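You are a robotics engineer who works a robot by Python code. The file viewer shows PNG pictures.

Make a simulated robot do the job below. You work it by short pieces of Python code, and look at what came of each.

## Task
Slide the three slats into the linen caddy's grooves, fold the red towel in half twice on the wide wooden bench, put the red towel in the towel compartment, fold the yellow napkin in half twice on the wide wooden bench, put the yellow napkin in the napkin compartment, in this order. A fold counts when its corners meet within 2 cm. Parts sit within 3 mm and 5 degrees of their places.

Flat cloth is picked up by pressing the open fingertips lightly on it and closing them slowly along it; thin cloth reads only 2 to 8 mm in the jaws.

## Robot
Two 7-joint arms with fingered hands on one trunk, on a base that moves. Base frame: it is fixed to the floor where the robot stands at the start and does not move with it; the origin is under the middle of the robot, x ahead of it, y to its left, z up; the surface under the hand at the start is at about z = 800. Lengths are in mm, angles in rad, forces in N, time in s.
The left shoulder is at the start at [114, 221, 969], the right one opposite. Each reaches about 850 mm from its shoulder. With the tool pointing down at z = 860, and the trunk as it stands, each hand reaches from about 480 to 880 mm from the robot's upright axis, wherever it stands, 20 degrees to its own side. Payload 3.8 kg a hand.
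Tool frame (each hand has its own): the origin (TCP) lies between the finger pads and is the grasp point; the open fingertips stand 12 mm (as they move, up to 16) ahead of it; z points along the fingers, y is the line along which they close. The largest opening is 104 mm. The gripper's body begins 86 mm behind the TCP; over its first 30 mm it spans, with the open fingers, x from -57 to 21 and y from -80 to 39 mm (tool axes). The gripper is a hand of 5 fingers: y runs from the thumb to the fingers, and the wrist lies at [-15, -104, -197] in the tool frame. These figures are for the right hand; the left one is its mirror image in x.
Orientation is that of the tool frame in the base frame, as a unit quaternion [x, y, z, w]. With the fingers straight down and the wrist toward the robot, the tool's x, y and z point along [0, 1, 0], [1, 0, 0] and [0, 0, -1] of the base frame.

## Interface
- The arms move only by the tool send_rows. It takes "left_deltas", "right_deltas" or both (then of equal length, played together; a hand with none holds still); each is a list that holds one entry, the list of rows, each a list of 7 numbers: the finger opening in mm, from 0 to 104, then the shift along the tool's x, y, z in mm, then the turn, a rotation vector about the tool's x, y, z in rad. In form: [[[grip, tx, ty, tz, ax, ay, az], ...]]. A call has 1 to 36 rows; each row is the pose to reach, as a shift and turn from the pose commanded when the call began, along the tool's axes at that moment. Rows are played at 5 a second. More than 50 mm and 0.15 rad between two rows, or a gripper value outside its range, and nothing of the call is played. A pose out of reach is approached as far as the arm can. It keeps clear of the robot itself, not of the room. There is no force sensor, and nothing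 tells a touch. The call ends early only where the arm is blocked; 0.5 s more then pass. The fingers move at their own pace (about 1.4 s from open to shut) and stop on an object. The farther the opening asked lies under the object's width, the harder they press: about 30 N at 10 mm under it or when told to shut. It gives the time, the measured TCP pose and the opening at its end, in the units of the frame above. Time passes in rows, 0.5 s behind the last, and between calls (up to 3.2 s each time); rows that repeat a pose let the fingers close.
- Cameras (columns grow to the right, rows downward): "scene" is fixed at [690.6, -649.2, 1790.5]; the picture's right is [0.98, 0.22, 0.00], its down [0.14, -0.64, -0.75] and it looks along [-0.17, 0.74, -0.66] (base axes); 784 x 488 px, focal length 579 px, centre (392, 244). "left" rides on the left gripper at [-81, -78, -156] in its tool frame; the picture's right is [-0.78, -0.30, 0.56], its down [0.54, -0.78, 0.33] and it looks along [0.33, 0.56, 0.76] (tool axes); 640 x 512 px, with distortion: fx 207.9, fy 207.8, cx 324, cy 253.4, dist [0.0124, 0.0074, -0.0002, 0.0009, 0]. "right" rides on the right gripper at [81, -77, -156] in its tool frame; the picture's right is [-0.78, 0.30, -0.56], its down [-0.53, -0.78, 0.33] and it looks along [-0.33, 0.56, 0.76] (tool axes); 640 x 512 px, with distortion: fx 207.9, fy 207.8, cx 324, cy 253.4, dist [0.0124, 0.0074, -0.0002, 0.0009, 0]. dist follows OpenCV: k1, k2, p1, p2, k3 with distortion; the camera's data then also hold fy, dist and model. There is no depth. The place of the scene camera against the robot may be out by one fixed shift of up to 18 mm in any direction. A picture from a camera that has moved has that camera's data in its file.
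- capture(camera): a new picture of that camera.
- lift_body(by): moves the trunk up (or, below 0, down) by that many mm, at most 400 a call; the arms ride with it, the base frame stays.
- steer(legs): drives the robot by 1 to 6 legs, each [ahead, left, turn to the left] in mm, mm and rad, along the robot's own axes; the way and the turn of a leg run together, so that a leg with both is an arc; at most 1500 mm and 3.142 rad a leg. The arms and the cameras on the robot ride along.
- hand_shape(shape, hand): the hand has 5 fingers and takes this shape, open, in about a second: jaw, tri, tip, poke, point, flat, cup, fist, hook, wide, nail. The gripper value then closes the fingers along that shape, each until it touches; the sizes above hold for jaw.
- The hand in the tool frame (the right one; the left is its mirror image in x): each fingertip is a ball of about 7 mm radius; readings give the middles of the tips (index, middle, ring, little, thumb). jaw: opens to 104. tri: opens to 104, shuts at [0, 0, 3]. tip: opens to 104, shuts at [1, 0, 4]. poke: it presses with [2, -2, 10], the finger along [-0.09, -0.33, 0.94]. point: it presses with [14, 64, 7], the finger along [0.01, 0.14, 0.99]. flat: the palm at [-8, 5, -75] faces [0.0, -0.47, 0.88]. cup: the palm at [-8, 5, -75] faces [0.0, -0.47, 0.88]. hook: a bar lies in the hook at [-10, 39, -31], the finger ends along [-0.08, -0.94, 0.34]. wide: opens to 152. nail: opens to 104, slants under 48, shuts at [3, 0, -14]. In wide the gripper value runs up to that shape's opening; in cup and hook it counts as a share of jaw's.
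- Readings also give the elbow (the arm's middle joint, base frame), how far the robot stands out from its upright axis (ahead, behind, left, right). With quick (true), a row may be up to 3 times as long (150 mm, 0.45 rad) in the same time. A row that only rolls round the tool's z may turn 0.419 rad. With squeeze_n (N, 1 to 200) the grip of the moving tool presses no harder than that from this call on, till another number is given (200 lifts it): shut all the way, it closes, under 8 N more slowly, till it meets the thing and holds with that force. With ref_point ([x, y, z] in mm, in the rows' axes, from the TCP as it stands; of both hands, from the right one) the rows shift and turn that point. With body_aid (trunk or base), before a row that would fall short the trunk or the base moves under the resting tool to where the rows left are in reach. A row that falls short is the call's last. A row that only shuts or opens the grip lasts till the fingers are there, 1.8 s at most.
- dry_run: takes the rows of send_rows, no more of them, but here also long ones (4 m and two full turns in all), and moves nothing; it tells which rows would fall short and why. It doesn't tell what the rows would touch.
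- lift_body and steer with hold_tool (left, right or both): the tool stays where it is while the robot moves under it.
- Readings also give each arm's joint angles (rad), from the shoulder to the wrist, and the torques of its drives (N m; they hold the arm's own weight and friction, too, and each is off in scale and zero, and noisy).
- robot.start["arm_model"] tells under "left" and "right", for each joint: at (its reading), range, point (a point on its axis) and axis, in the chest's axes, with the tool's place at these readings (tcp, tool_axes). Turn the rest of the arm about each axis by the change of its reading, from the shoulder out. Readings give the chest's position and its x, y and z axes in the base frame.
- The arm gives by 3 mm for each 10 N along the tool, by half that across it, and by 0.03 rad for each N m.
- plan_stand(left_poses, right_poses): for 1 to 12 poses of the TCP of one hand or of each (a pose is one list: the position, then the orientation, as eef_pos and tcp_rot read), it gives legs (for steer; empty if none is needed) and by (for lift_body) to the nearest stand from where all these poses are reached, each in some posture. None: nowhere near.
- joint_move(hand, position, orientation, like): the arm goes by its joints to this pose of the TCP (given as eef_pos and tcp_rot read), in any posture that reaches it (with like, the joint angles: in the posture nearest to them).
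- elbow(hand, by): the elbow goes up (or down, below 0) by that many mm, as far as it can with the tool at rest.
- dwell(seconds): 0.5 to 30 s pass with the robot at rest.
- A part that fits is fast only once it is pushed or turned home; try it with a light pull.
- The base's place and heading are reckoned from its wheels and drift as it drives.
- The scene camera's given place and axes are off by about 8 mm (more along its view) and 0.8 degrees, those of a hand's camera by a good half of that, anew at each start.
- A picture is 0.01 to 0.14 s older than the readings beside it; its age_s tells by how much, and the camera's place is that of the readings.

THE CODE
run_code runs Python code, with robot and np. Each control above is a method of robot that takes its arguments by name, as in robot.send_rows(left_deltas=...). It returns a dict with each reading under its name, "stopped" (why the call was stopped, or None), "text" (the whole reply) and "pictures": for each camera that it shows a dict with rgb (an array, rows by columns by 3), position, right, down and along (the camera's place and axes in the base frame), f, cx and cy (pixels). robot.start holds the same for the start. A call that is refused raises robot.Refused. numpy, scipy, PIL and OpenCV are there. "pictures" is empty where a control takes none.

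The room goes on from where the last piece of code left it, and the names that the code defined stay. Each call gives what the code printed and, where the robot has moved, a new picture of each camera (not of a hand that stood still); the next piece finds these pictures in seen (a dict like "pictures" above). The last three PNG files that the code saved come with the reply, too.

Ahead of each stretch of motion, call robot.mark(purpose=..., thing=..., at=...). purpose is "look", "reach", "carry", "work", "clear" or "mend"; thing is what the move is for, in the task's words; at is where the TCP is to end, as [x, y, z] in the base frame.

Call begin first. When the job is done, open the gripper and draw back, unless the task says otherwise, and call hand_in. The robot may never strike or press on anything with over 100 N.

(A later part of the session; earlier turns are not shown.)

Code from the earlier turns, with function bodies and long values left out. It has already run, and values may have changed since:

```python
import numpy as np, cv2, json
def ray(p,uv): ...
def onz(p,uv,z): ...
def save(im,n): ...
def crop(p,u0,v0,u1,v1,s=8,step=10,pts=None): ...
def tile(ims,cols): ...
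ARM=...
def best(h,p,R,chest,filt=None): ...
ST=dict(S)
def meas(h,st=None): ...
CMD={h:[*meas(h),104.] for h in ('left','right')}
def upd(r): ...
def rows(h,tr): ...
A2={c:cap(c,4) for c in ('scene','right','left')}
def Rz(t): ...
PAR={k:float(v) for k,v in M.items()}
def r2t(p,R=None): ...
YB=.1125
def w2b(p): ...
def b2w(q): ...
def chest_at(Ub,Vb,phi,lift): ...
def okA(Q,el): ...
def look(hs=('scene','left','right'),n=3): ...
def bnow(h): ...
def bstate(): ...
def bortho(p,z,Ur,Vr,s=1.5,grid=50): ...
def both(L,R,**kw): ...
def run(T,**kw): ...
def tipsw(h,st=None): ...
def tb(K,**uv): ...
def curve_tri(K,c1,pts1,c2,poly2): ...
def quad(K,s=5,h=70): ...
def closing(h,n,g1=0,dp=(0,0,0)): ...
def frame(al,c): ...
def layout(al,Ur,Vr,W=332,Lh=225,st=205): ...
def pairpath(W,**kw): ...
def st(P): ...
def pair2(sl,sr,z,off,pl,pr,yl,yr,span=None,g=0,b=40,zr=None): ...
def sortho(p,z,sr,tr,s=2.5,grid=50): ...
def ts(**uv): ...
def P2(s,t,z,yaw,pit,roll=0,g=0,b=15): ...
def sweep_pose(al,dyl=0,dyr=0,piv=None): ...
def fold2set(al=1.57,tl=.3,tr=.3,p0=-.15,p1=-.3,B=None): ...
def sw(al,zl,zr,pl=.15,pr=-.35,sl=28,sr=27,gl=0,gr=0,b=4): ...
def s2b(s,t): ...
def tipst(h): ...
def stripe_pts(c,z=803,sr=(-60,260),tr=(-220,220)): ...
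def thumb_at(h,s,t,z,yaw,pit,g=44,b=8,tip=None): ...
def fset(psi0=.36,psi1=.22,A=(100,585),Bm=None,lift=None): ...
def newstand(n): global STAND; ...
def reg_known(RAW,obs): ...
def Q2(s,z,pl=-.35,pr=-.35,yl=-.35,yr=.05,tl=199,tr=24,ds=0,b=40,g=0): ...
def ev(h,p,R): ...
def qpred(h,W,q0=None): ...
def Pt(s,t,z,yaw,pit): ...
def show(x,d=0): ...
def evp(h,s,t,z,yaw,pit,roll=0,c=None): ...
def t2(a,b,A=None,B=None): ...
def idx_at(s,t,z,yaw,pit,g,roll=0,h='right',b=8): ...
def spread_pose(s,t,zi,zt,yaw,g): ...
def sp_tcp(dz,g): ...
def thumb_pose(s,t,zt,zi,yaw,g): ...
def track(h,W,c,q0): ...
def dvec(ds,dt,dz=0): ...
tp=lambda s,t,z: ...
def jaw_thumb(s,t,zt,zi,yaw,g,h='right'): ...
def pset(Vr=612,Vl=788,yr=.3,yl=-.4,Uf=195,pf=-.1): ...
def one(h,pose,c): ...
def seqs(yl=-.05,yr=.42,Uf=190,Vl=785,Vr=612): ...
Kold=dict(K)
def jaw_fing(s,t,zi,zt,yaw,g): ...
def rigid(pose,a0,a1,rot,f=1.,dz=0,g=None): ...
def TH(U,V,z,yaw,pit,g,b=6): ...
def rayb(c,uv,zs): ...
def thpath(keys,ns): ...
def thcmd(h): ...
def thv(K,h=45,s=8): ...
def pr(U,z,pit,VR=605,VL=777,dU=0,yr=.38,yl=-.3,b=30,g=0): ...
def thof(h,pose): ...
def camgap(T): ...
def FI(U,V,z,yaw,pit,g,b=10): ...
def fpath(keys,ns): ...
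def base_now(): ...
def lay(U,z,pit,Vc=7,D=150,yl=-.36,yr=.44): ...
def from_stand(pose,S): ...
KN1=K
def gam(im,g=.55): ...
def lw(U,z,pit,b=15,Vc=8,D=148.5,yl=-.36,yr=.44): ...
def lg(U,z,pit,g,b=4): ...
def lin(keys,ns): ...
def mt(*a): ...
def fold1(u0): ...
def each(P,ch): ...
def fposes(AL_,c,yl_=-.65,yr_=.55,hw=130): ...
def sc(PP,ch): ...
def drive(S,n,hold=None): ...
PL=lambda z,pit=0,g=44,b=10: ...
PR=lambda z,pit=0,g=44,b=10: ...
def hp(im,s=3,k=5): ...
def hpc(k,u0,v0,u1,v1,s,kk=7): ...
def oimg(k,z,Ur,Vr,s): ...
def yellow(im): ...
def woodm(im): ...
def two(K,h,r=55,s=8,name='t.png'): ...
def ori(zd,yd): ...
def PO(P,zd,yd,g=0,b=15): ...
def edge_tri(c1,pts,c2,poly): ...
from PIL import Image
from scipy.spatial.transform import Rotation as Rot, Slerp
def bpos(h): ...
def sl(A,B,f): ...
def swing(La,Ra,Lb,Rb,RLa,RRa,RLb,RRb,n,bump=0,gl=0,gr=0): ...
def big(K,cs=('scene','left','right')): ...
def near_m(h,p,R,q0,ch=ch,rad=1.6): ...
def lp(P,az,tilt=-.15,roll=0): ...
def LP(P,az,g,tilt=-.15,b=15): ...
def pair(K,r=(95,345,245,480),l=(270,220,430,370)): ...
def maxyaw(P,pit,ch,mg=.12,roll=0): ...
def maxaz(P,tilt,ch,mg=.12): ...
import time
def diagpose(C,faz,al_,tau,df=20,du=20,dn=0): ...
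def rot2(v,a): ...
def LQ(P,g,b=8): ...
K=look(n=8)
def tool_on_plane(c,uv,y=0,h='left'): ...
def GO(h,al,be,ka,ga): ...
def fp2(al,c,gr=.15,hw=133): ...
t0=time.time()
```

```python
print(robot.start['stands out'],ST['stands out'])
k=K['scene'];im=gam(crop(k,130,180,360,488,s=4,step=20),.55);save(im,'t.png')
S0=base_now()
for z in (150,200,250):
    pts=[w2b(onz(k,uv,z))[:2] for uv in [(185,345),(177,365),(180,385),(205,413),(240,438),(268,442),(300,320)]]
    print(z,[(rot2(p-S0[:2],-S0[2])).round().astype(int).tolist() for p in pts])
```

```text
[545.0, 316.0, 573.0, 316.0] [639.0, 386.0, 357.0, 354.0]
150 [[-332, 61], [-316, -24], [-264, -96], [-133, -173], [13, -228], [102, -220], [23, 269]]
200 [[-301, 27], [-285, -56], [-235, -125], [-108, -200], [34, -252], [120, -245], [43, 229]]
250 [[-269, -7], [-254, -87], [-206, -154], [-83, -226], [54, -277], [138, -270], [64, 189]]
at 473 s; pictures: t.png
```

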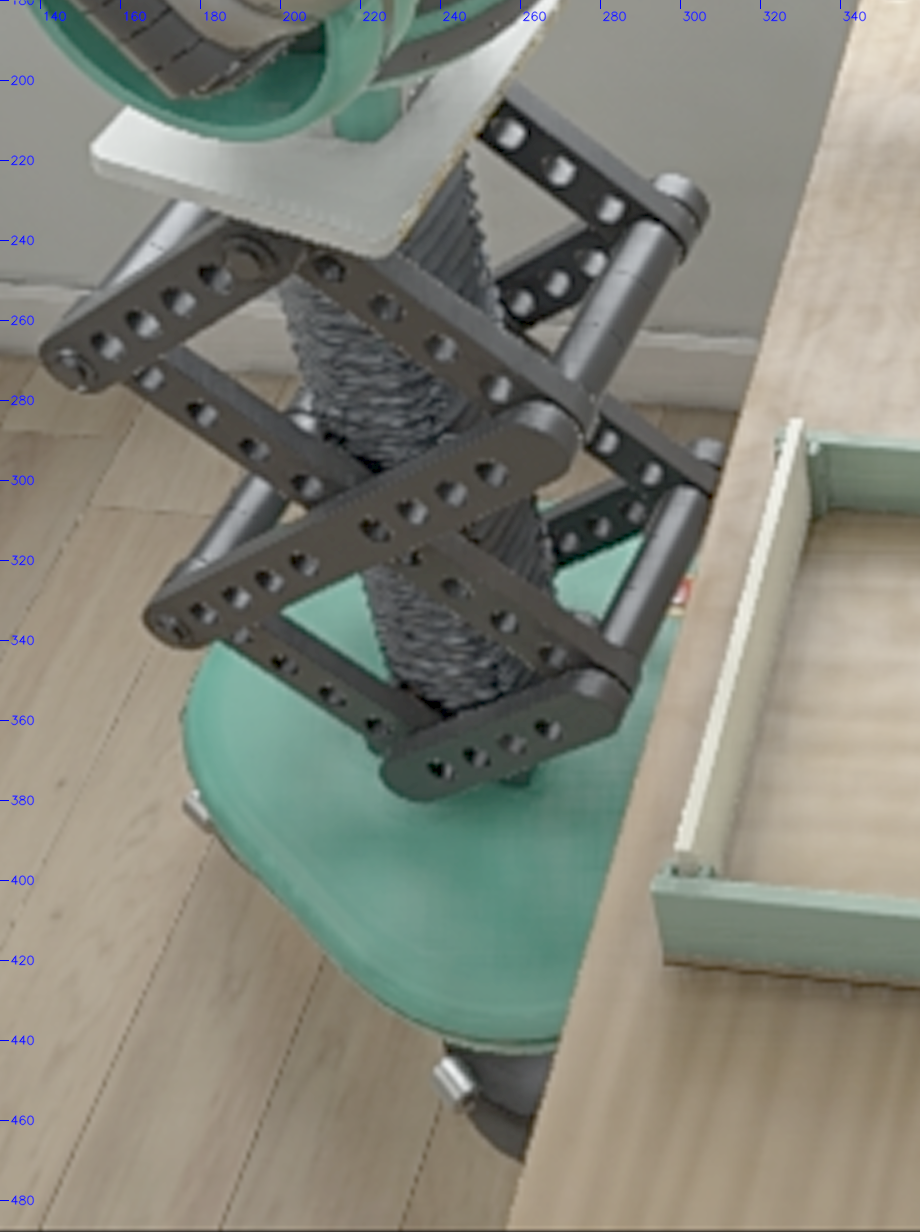

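```python
P0=robot.start['pictures'];print(P0.keys())
save(tile([gam(Image.fromarray(P0[c]['rgb']),.6) for c in ('left','right') if c in P0],2),'t.png')
save(gam(Image.fromarray(P0['scene']['rgb']).resize((1568,976)),.6),'s.png')
print([k for k in PAR if k.startswith('b')])
for n in range(0,7):
    try:
        print(n,[round(float(PAR['b%d_%d'%(n,i)]),3) for i in range(3)])
    except Exception as e: print(n,e)
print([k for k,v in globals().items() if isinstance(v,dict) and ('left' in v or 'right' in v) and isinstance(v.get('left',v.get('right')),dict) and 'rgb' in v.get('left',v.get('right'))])
```

```text
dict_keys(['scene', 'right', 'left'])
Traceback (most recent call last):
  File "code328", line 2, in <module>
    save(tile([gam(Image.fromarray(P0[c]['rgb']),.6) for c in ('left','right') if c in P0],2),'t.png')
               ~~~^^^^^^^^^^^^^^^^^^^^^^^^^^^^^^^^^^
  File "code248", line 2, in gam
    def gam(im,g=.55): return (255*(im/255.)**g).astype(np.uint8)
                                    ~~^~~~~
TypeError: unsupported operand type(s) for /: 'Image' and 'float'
at 473 s; pictures: none, as the robot has not moved
```

```python
import cv2
save(tile([cv2.resize(gam(P0[c]['rgb'],.6),None,fx=1.4,fy=1.4) for c in ('left','right')],2),'t.png')
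save(cv2.resize(gam(P0['scene']['rgb'],.6),None,fx=2,fy=2),'s.png')
for n in range(0,7):
    try:
        print(n,[round(float(PAR['b%d_%d'%(n,i)]),3) for i in range(3)])
    except Exception as e: print(n,e)
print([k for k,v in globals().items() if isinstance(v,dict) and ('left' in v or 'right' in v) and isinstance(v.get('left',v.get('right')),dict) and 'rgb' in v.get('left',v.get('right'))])
```

```text
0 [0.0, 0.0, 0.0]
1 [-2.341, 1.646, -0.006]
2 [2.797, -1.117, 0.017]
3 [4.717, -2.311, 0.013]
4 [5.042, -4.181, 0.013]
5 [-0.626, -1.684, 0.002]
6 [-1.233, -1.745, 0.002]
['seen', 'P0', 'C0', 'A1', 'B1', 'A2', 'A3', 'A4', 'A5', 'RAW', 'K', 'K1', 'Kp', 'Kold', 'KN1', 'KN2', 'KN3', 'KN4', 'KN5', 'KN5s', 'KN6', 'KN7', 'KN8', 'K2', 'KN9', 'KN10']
at 473 s; pictures: t.png, s.png
```

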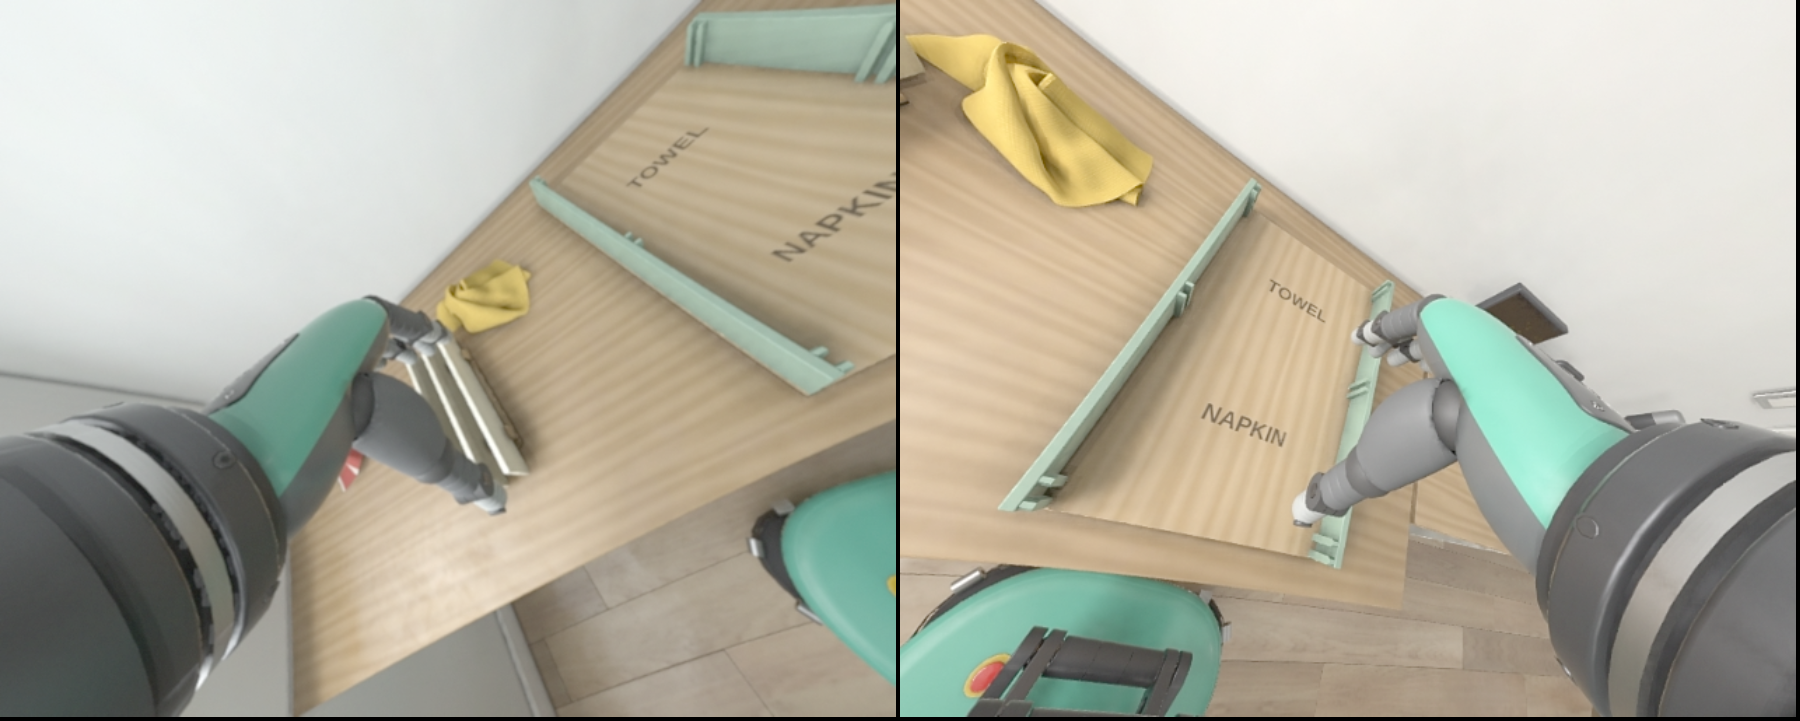

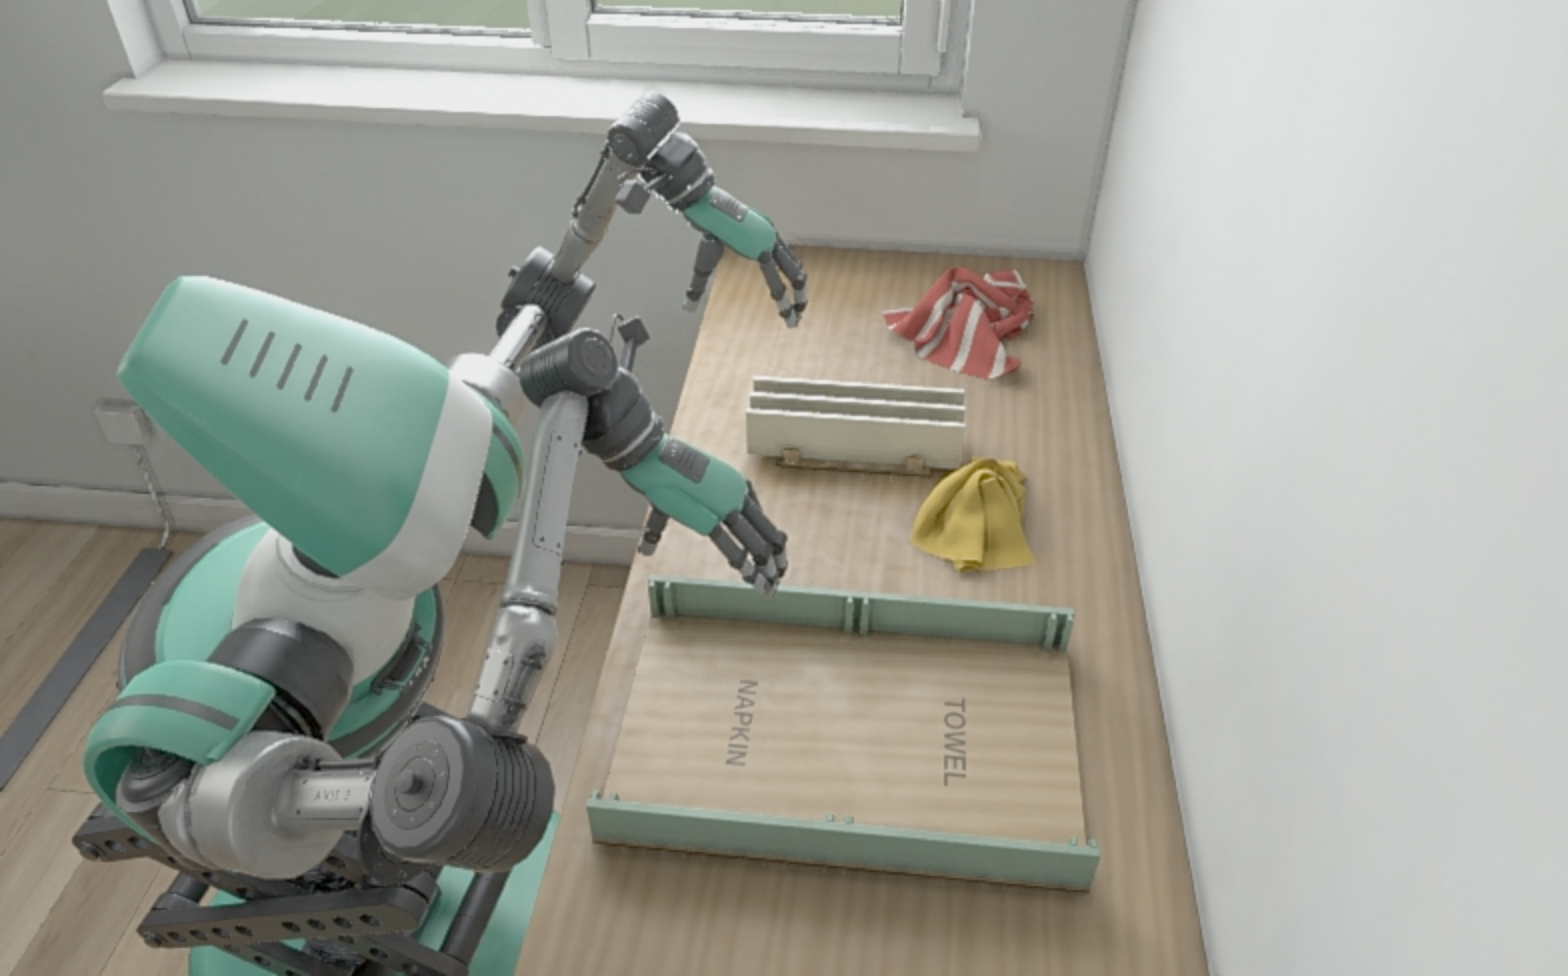

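```python
k=P0['left'];print(w2b(np.array(k['position'])))
for uv in [(215,508),(365,430),(450,385),(540,345),(636,312)]: print(uv,w2b(onz(k,uv,0)).round(),w2b(onz(k,uv,799.5)).round())
k=P0['right'];print(w2b(np.array(k['position'])))
for nm in ['C0','A1','B1','A2','A3','A4','A5','K1','Kp','Kold','KN1','KN2','KN3','KN4','KN5','KN6','KN7','KN8','K2','KN9','KN10']:
    D=globals()[nm];print(nm,[(c,w2b(np.array(D[c]['position'])).round().tolist()) for c in ('left','right') if c in D])
```

```text
[  28.67  301.72 1223.2 ]
(215, 508) [ -51. 2228.    0.] [  1. 969. 800.]
(365, 430) [-58. 989.   0.] [ -1. 540. 800.]
(450, 385) [-48. 504.   0.] [  2. 372. 800.]
(540, 345) [-55. 126.   0.] [ -0. 241. 800.]
(636, 312) [ -75. -153.    0.] [ -7. 144. 800.]
[  69.74   91.59 1204.5 ]
C0 [('left', [25.0, 304.0, 1227.0]), ('right', [73.0, 89.0, 1202.0])]
A1 [('left', [31.0, 302.0, 1323.0]), ('right', [72.0, 92.0, 1302.0])]
B1 [('right', [29.0, -224.0, 1116.0])]
A2 [('left', [147.0, 220.0, 1322.0]), ('right', [-204.0, -173.0, 1114.0])]
A3 [('left', [183.0, 232.0, 1219.0])]
A4 [('left', [329.0, 437.0, 1067.0])]
A5 [('left', [414.0, -73.0, 1095.0])]
K1 [('left', [117.0, 514.0, 971.0])]
Kp [('left', [211.0, 801.0, 977.0]), ('right', [47.0, 604.0, 1035.0])]
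Kold [('left', [-11.0, 722.0, 988.0]), ('right', [15.0, 623.0, 986.0])]
KN1 [('left', [-77.0, 523.0, 1167.0]), ('right', [-35.0, 426.0, 1165.0])]
KN2 [('left', [119.0, 51.0, 1165.0]), ('right', [117.0, -53.0, 1164.0])]
KN3 [('left', [355.0, 58.0, 1150.0]), ('right', [358.0, -55.0, 1147.0])]
KN4 [('left', [257.0, 58.0, 1100.0]), ('right', [264.0, -55.0, 1098.0])]
KN5 [('left', [176.0, 54.0, 1072.0]), ('right', [182.0, -48.0, 1070.0])]
KN6 [('left', [180.0, 365.0, 1072.0]), ('right', [180.0, 262.0, 1070.0])]
KN7 [('left', [297.0, 456.0, 1021.0]), ('right', [227.0, 337.0, 1017.0])]
KN8 [('left', [286.0, 474.0, 1014.0]), ('right', [227.0, 337.0, 1018.0])]
K2 [('left', [163.0, 412.0, 1385.0]), ('right', [162.0, 138.0, 1106.0])]
KN9 [('left', [163.0, 412.0, 1385.0]), ('right', [162.0, 138.0, 1106.0])]
KN10 [('left', [248.0, 285.0, 1405.0]), ('right', [126.0, 180.0, 1144.0])]
at 473 s; pictures: none, as the robot has not moved
```

```python
save(tile([cv2.resize(gam(np.clip(x['rgb'],0,255),.55),None,fx=1.4,fy=1.4) for x in (A2['right'],KN1['left'],KN1['right'],Kold['left'])],2),'t.png')
```

```text
at 473 s; pictures: t.png
```

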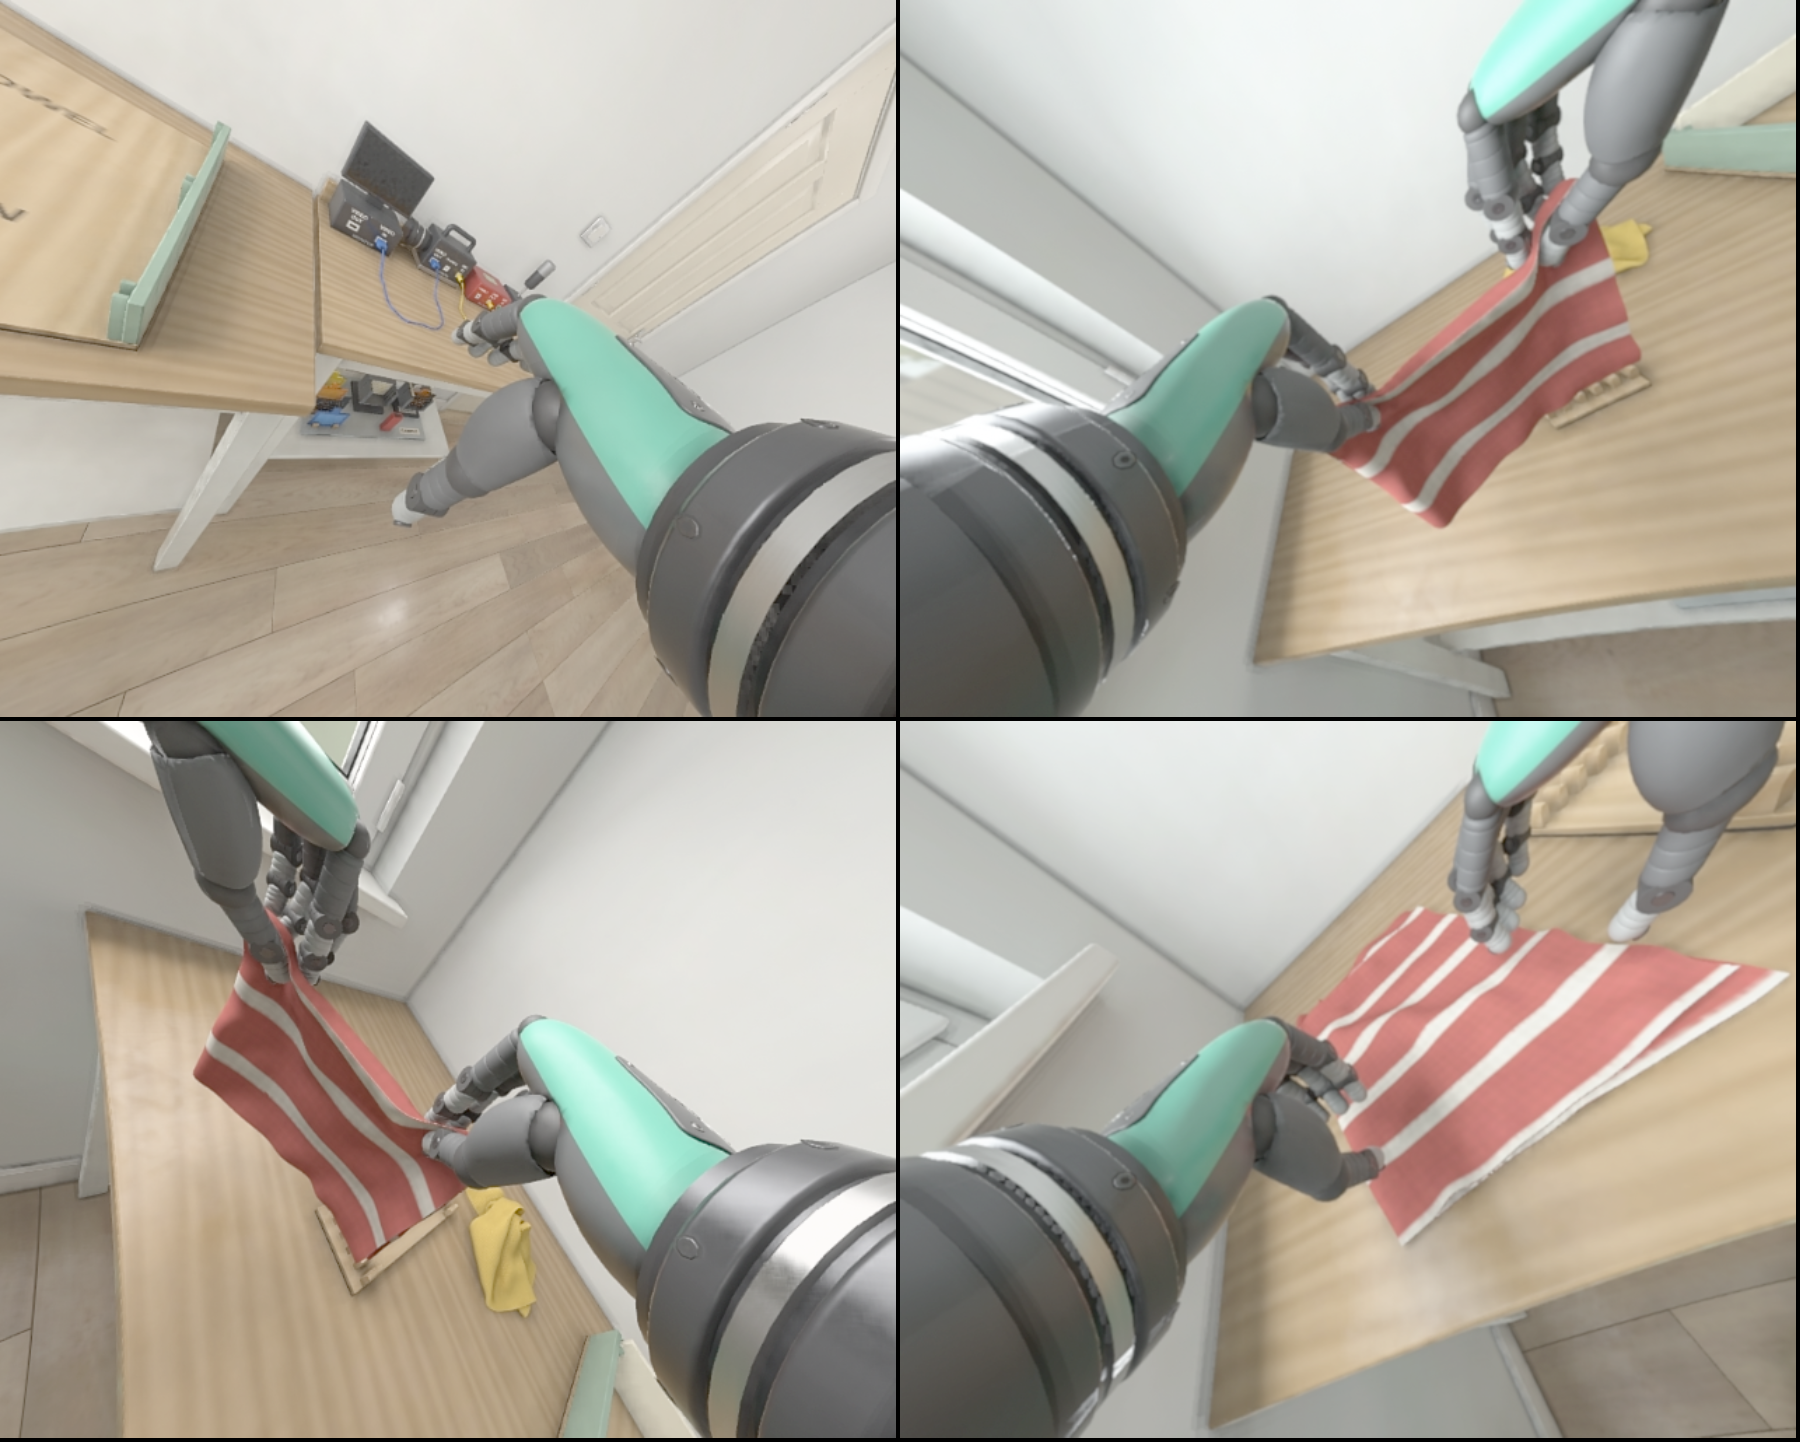

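```python
k=KN1['left'];save(gam(crop(k,300,400,640,512,s=5,step=20),.5),'t.png')
print('foot',w2b(onz(k,(434,497),0)).round())
for uv in [(397,464),(500,452),(636,443),(600,432)]: print(uv,[w2b(onz(k,uv,z)).round().tolist() for z in (0,100,200,300,400)])
k=A2['right'];save(gam(crop(k,0,270,260,430,s=5,step=20),.8),'u.png')
print([w2b(onz(k,uv,0)).round() for uv in [(110,407),(125,405),(10,380)]])
k=P0['left'];print([w2b(onz(k,(538,390),z)).round().tolist() for z in (60,120)])
```

```text
foot [ 18. 957.   0.]
(397, 464) [[107.0, 1075.0, 0.0], [91.0, 1027.0, 100.0], [76.0, 980.0, 200.0], [60.0, 933.0, 300.0], [44.0, 886.0, 400.0]]
(500, 452) [[110.0, 682.0, 0.0], [94.0, 668.0, 100.0], [78.0, 655.0, 200.0], [62.0, 641.0, 300.0], [46.0, 627.0, 400.0]]
(636, 443) [[111.0, 355.0, 0.0], [95.0, 369.0, 100.0], [79.0, 383.0, 200.0], [63.0, 398.0, 300.0], [47.0, 412.0, 400.0]]
(600, 432) [[136.0, 403.0, 0.0], [118.0, 414.0, 100.0], [99.0, 424.0, 200.0], [81.0, 434.0, 300.0], [63.0, 444.0, 400.0]]
[array([  31., -234.,    0.]), array([  28., -270.,    0.]), array([153.,  -8.,   0.])]
[[-156.0, 248.0, 60.0], [-146.0, 250.0, 120.0]]
at 473 s; pictures: t.png, u.png
```

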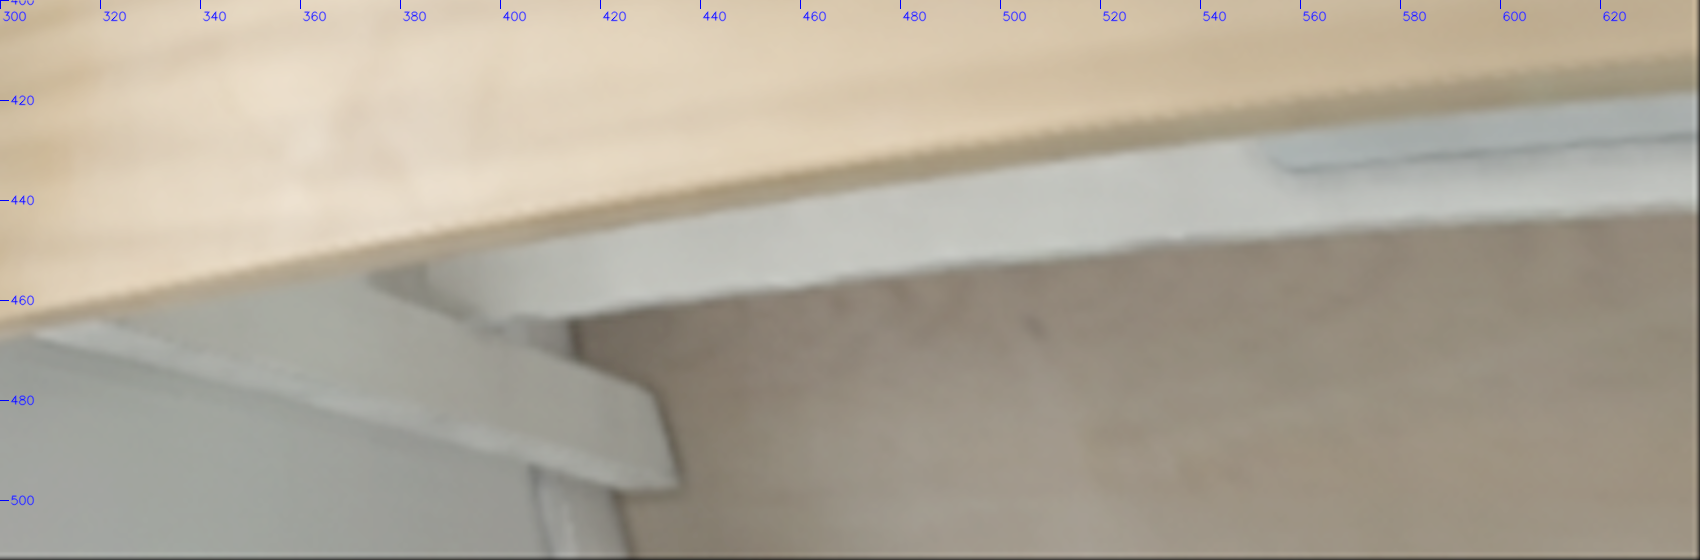

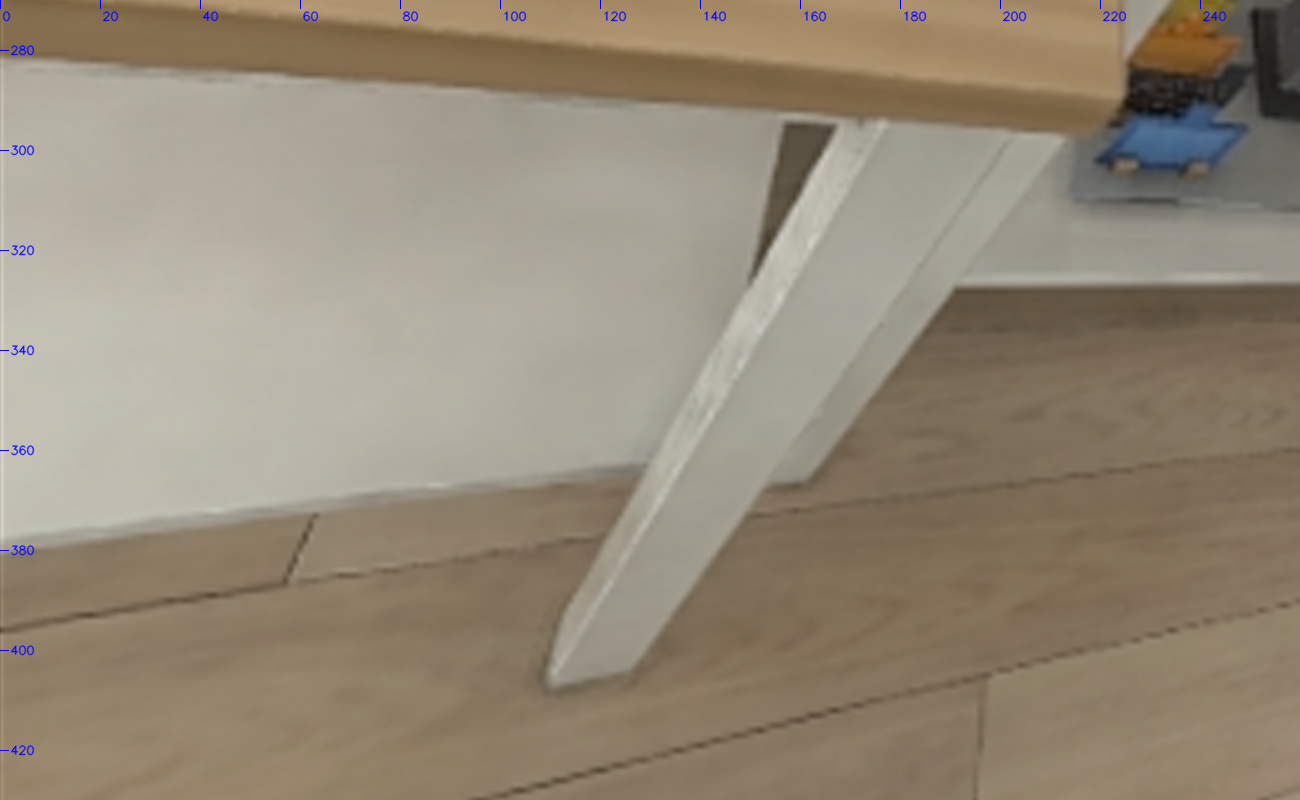

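```python
for al in (1.5,1.57):
    PP=fp2(al,(128,610));bst=[]
    for Ub in (-285,-310):
      for Vb in (100,130,160,190):
        for ph in (1.15,1.25,1.35,1.45):
          for lift in (130,):
            m=sc(PP,chest_at(Ub,Vb,ph,lift));bst.append((round(float(m),2),Ub,Vb,ph,lift))
    bst.sort(reverse=True);print(al,bst[:8])
ch=chest_at(-285,140,1.3,130);PP=fp2(1.57,(128,610))
for alt in PP:
    for h,(p,R) in alt:
        m,q,el=best(h,p,R,ch,okA);print(h,w2b(p).round(),round(float(m),2),None if q is None else (q.round(2),w2b(el).round()),w2b(p+R@ARM[h]['wt']).round())
```

```text
1.5 [(0.59, -285, 130, 1.35, 130), (0.57, -285, 160, 1.25, 130), (0.49, -310, 160, 1.25, 130), (0.46, -285, 160, 1.15, 130), (0.45, -310, 130, 1.35, 130), (0.42, -285, 130, 1.45, 130), (0.42, -285, 130, 1.25, 130), (0.41, -285, 160, 1.45, 130)]
1.57 [(0.52, -310, 160, 1.35, 130), (0.5, -285, 130, 1.35, 130), (0.47, -285, 130, 1.45, 130), (0.42, -285, 160, 1.45, 130), (0.41, -285, 100, 1.45, 130), (0.41, -310, 160, 1.45, 130), (0.39, -310, 160, 1.25, 130), (0.38, -310, 130, 1.45, 130)]
right [261. 632. 818.] 0.97 (array([ 0.45,  0.97, -0.3 ,  1.37,  1.84, -0.54, -0.94]), array([190., 141., 973.])) [304. 448. 937.]
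left [ -5. 655. 818.] 0.7 (array([ 1.24,  0.3 , -1.57,  1.58, -0.03, -0.81,  1.37]), array([-472.,  509.,  996.])) [-149.  532.  937.]
right [261. 745. 960.] 0.49 (array([ 1.8 ,  0.86, -1.78,  0.89,  2.27, -0.64, -0.53]), array([ 194.,  279., 1138.])) [ 305.  588. 1113.]
right [261. 745. 960.] -1.0 None [ 305.  640. 1153.]
left [ -5. 745. 940.] 0.68 (array([ 1.52,  0.28, -1.53,  1.46,  0.33, -0.94,  1.97]), array([-458.,  534., 1070.])) [-136.  602. 1050.]
left [ -5. 745. 940.] 0.73 (array([ 1.55,  0.32, -1.54,  1.41,  0.55, -0.72,  1.73]), array([-472.,  537., 1080.])) [-158.  633. 1059.]
right [ 261.  565. 1095.] 0.77 (array([ 0.87,  1.24, -0.15,  1.61,  1.57, -1.23, -0.1 ]), array([ 230.,  139., 1074.])) [ 305.  408. 1248.]
right [ 261.  565. 1095.] 0.59 (array([ 1.7 ,  1.23, -1.06,  1.38,  1.67, -1.42, -0.07]), array([ 231.,  175., 1140.])) [ 305.  460. 1288.]
left [  -5.  565. 1072.] 0.54 (array([ 1.9 ,  0.24, -1.55,  1.97,  0.63, -1.45,  2.22]), array([-446.,  534., 1181.])) [-136.  422. 1182.]
left [  -5.  565. 1072.] 0.65 (array([ 1.96,  0.27, -1.52,  1.86,  0.99, -1.31,  2.19]), array([-457.,  531., 1199.])) [-136.  461. 1220.]
at 473 s; pictures: none, as the robot has not moved
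```

```python
S7=np.array([-290,140,1.33]);AL=1.56;c0,n0,t0_=frame(AL,(128,610))
def GP(h,s,t,z,be,ka,ga): return b2w([*(c0+n0*s+t0_*t),z]),GO(h,AL,be,ka,ga)
eL=from_stand(GP('left',-50,129,1192,.2,0,.7),S7);eR=from_stand(GP('right',-50,-129,1215,.3,0,.1),S7)
eLb=r2t(*eL);eRb=r2t(*eR);Lb=w2b(eLb[0]);Rb=w2b(eRb[0]);print(Lb.round(),Rb.round(),np.linalg.norm(Lb-Rb))
L0=bpos('left');R0=bpos('right');print(np.linalg.norm(L0-R0))
RL0=r2t(CMD['left'][0],CMD['left'][1])[1];RR0=r2t(CMD['right'][0],CMD['right'][1])[1]
print(Rot.from_matrix(RL0.T@eLb[1]).magnitude(),(Rz(-YB)@Rot.from_matrix(eLb[1]@RL0.T).as_rotvec()).round(2))
T=swing(L0,R0,Lb,Rb,RL0,RR0,eLb[1],eRb[1],24,bump=25);print(camgap(T))
for h in T:
    for q in qpred(h,T[h][2::3]): print(h,q)
for i in range(2,24,3):
    p,R,_=T['left'][i];print(w2b(r2t(p)).round(),'cam',w2b(r2t(p+R@[-81,-77,-156])).round(),'wr',w2b(r2t(p+R@ARM['left']['wt'])).round(),'y',(Rz(-YB)@R[:,1]).round(2),'z',(Rz(-YB)@R[:,2]).round(2),'R',w2b(r2t(T['right'][i][0])).round())
print(robot.dry_run(left_deltas=[rows('left',T['left'])],right_deltas=[rows('right',T['right'])])['text'][:200])
```

```text
[ 185.  154. 1192.] [ 211. -103. 1215.] 259.0231649872267
253.36393136779535
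1.8141092320072 [ 0.49  1.43 -1.  ]
214.89081115900805
left (array([ 0.98,  0.12, -1.22,  1.41, -1.56, -1.76,  2.56]), array([ 38., 589., 936.]))
left (array([ 0.99,  0.2 , -1.24,  1.71, -1.36, -1.65,  2.33]), array([ 41., 613., 938.]))
left (array([ 0.98,  0.21, -1.19,  1.93, -1.13, -1.55,  2.09]), array([ 41., 615., 938.]))
left (array([ 1.01,  0.15, -1.11,  2.06, -0.84, -1.55,  1.85]), array([ 47., 600., 945.]))
left (array([ 1.08,  0.05, -1.01,  2.1 , -0.53, -1.62,  1.66]), array([ 56., 570., 963.]))
left (array([ 1.13, -0.11, -0.88,  2.04, -0.29, -1.7 ,  1.48]), array([ 56., 526., 981.]))
left (array([ 1.24, -0.25, -0.76,  1.89, -0.05, -1.8 ,  1.39]), array([  57.,  486., 1014.]))
left (array([ 1.28, -0.37, -0.67,  1.77,  0.03, -1.84,  1.31]), array([  48.,  457., 1033.]))
right (array([ 2.36,  0.15, -1.41,  1.07,  0.94, -1.81,  1.15]), array([  -9.,  128., 1303.]))
right (array([ 2.35,  0.41, -1.38,  1.31,  1.02, -1.75,  1.07]), array([ -29.,   54., 1293.]))
right (array([ 2.31,  0.64, -1.32,  1.45,  1.09, -1.67,  0.94]), array([ -55.,   -4., 1272.]))
right (array([ 2.24,  0.84, -1.24,  1.54,  1.17, -1.58,  0.77]), array([ -84.,  -48., 1242.]))
right (array([ 2.13,  1.01, -1.13,  1.58,  1.27, -1.51,  0.57]), array([-113.,  -79., 1209.]))
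right (array([ 2.11,  1.18, -1.16,  1.57,  1.45, -1.4 ,  0.35]), array([-153., -101., 1189.]))
right (array([ 2.11,  1.31, -1.23,  1.51,  1.65, -1.32,  0.1 ]), array([-186., -112., 1175.]))
right (array([ 1.98,  1.36, -1.12,  1.45,  1.73, -1.33, -0.06]), array([-195., -115., 1162.]))
[ 307.  346. 1091.] cam [ 155.  242. 1037.] wr [158. 283. 937.] y [-0.23  0.78  0.58] z [ 0.91 -0.04  0.42] R [ 325.  258. 1328.]
[ 288.  324. 1109.] cam [ 115.  245. 1082.] wr [104. 293. 985.] y [-0.    0.75  0.66] z [ 0.95 -0.2   0.22] R [ 309.  196. 1329.]
[ 269.  300. 1128.] cam [  84.  247. 1132.] wr [  62.  303. 1042.] y [0.24 0.69 0.69] z [ 0.94 -0.34  0.02] R [ 292.  136. 1323.]
[ 250.  273. 1146.] cam [  64.  245. 1184.] wr [  33.  311. 1104.] y [0.46 0.59 0.66] z [ 0.87 -0.46 -0.19] R [ 275.   79. 1311.]
[ 231.  244. 1161.] cam [  54.  238. 1234.] wr [  19.  314. 1165.] y [0.66 0.47 0.58] z [ 0.74 -0.55 -0.39] R [ 258.   24. 1291.]
[ 213.  212. 1174.] cam [  54.  223. 1281.] wr [  18.  308. 1225.] y [0.82 0.33 0.46] z [ 0.56 -0.61 -0.56] R [ 240.  -27. 1265.]
[ 195.  177. 1185.] cam [  63.  200. 1323.] wr [  29.  293. 1280.] y [0.93 0.19 0.31] z [ 0.35 -0.63 -0.69] R [ 222.  -76. 1234.]
[ 185.  154. 1192.] cam [  72.  181. 1345.] wr [  42.  279. 1310.] y [0.98 0.1  0.2 ] z [ 0.21 -0.63 -0.75] R [ 211. -103. 1215.]
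every row is in reach
left fingertips at the last pose, as now bent (base frame): [[504.0, 204.0, 1193.0], [504.0, 217.0, 1182.0], [499.0, 233.0, 1174.0], [498.0, 252.0, 1174.0], [498.0, 208.0, 1187.0
at 473 s; pictures: scene
```

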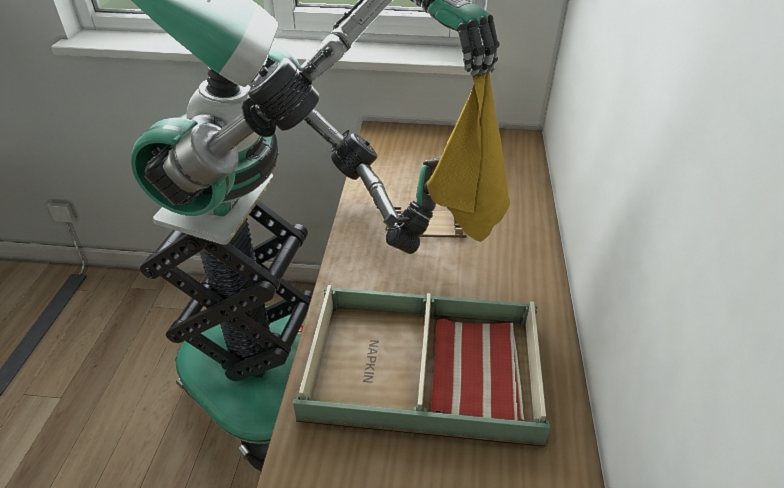

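```python
robot.mark(purpose='work',thing='yellow napkin',at=[float(x) for x in T['left'][-1][0]])
TS=T;print(run({h:T[h][:9] for h in T}))
```

```text
left pos [ 569.4  366.2 1129.2] err [ 1.6 -0.1  1.1] rot err [-0.004, -0.012, -0.001] grip 0.0 q [0.92, 0.183, -1.14, 1.925, -1.19, -1.497, 2.086] elbow [294.3, 648.2, 925.9]
right pos [ 609.3  204.  1321.7] err [ 0.1 -2.7 -1.4] rot err [0.001, -0.001, -0.006] grip 2.0 q [2.313, 0.651, -1.337, 1.47, 1.096, -1.662, 0.951] elbow [278.3, 26.5, 1272.7]
chest [40.6, 404.3, 1135.7] bow 0.161 base [26.5, 401.4, -0.02] t 475.6
True
at 476 s; pictures: scene, right, left
```

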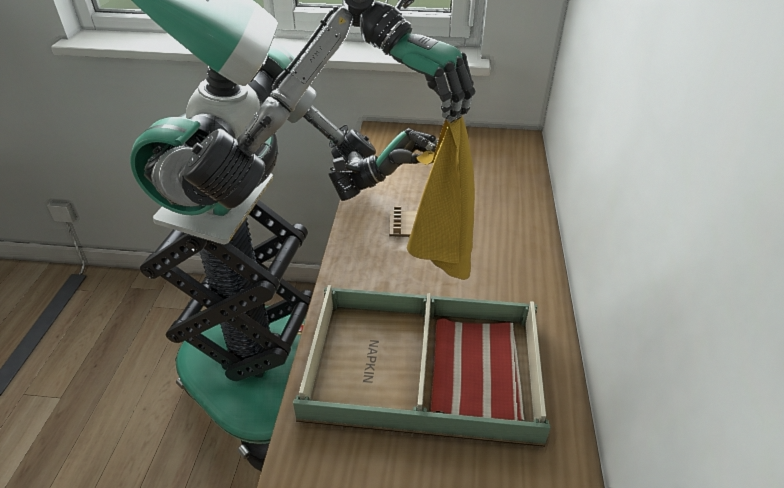

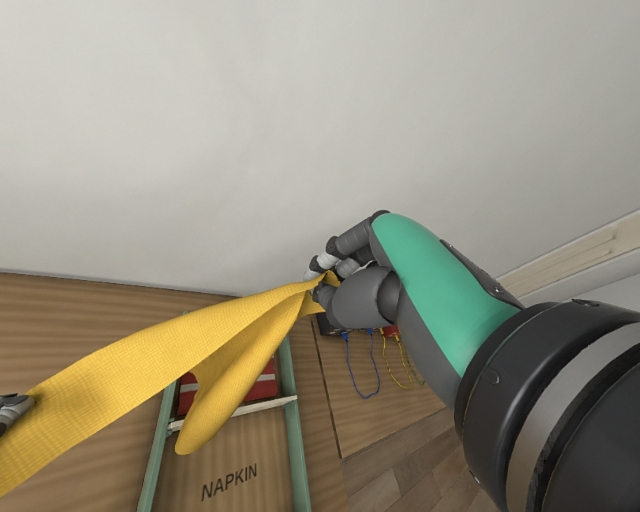

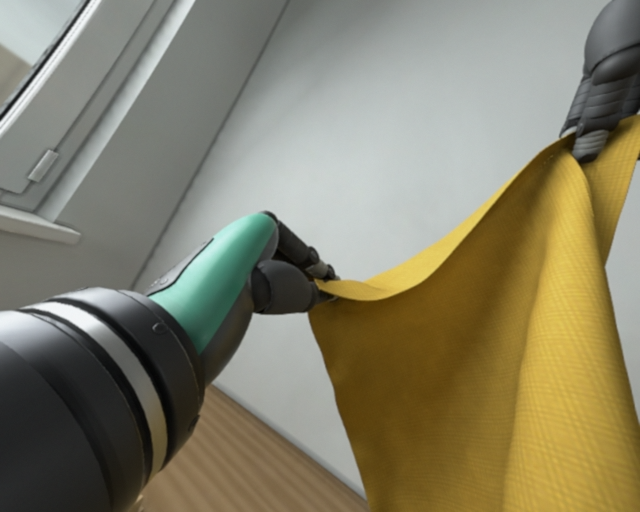

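```python
print(run({h:TS[h][9:] for h in TS}));print(w2b(r2t(np.array(ST['left_elbow']))),w2b(r2t(np.array(ST['right_elbow']))))
```

```text
left pos [ 501.5  212.1 1191.8] err [ 0.7 -0.1 -0.2] rot err [-0.002, -0.008, 0.0] grip 0.0 q [1.529, -0.108, -0.874, 1.778, 0.4, -1.768, 1.637] elbow [367.6, 566.3, 1089.9]
right pos [ 552.3  -43.4 1213.2] err [-2.3 -3.3 -1.8] rot err [0.004, -0.005, 0.0] grip 1.9 q [2.03, 1.375, -1.189, 1.463, 1.754, -1.307, -0.07] elbow [148.6, -101.7, 1164.0]
chest [41.7, 405.4, 1134.3] bow 0.162 base [26.5, 401.4, -0.02] t 482.3
True
[  91.7   520.51 1089.9 ] [-199.73 -119.22 1164.  ]
at 482 s; pictures: scene, right, left
```

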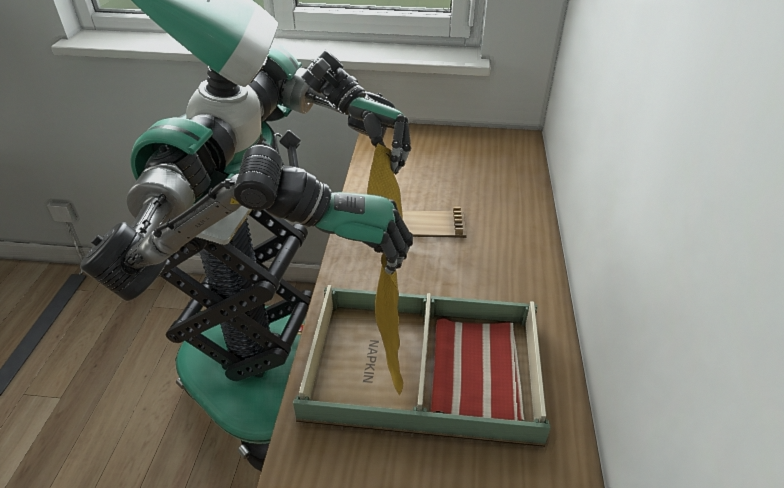

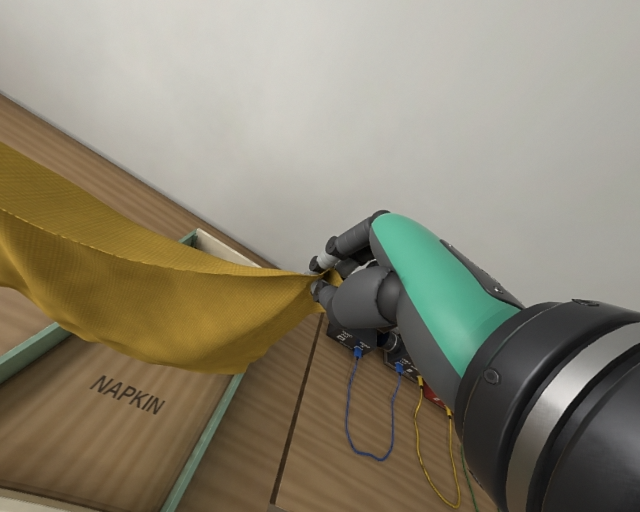

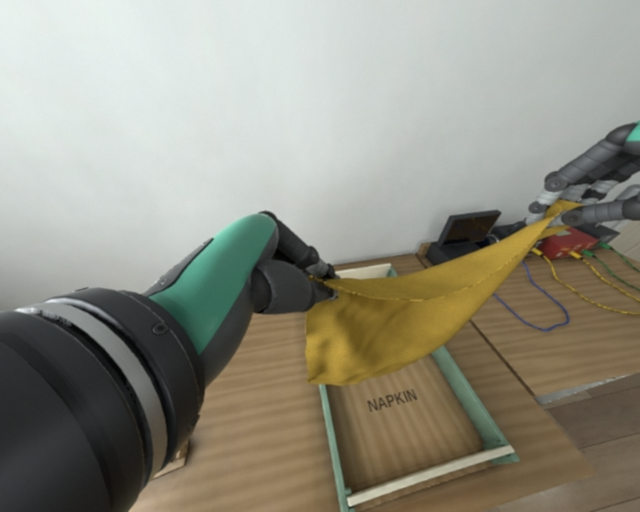

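```python
K=look(n=6);big(K);KS1=K
```

```text
at 485 s; pictures: s.png, l.png, r.png
```

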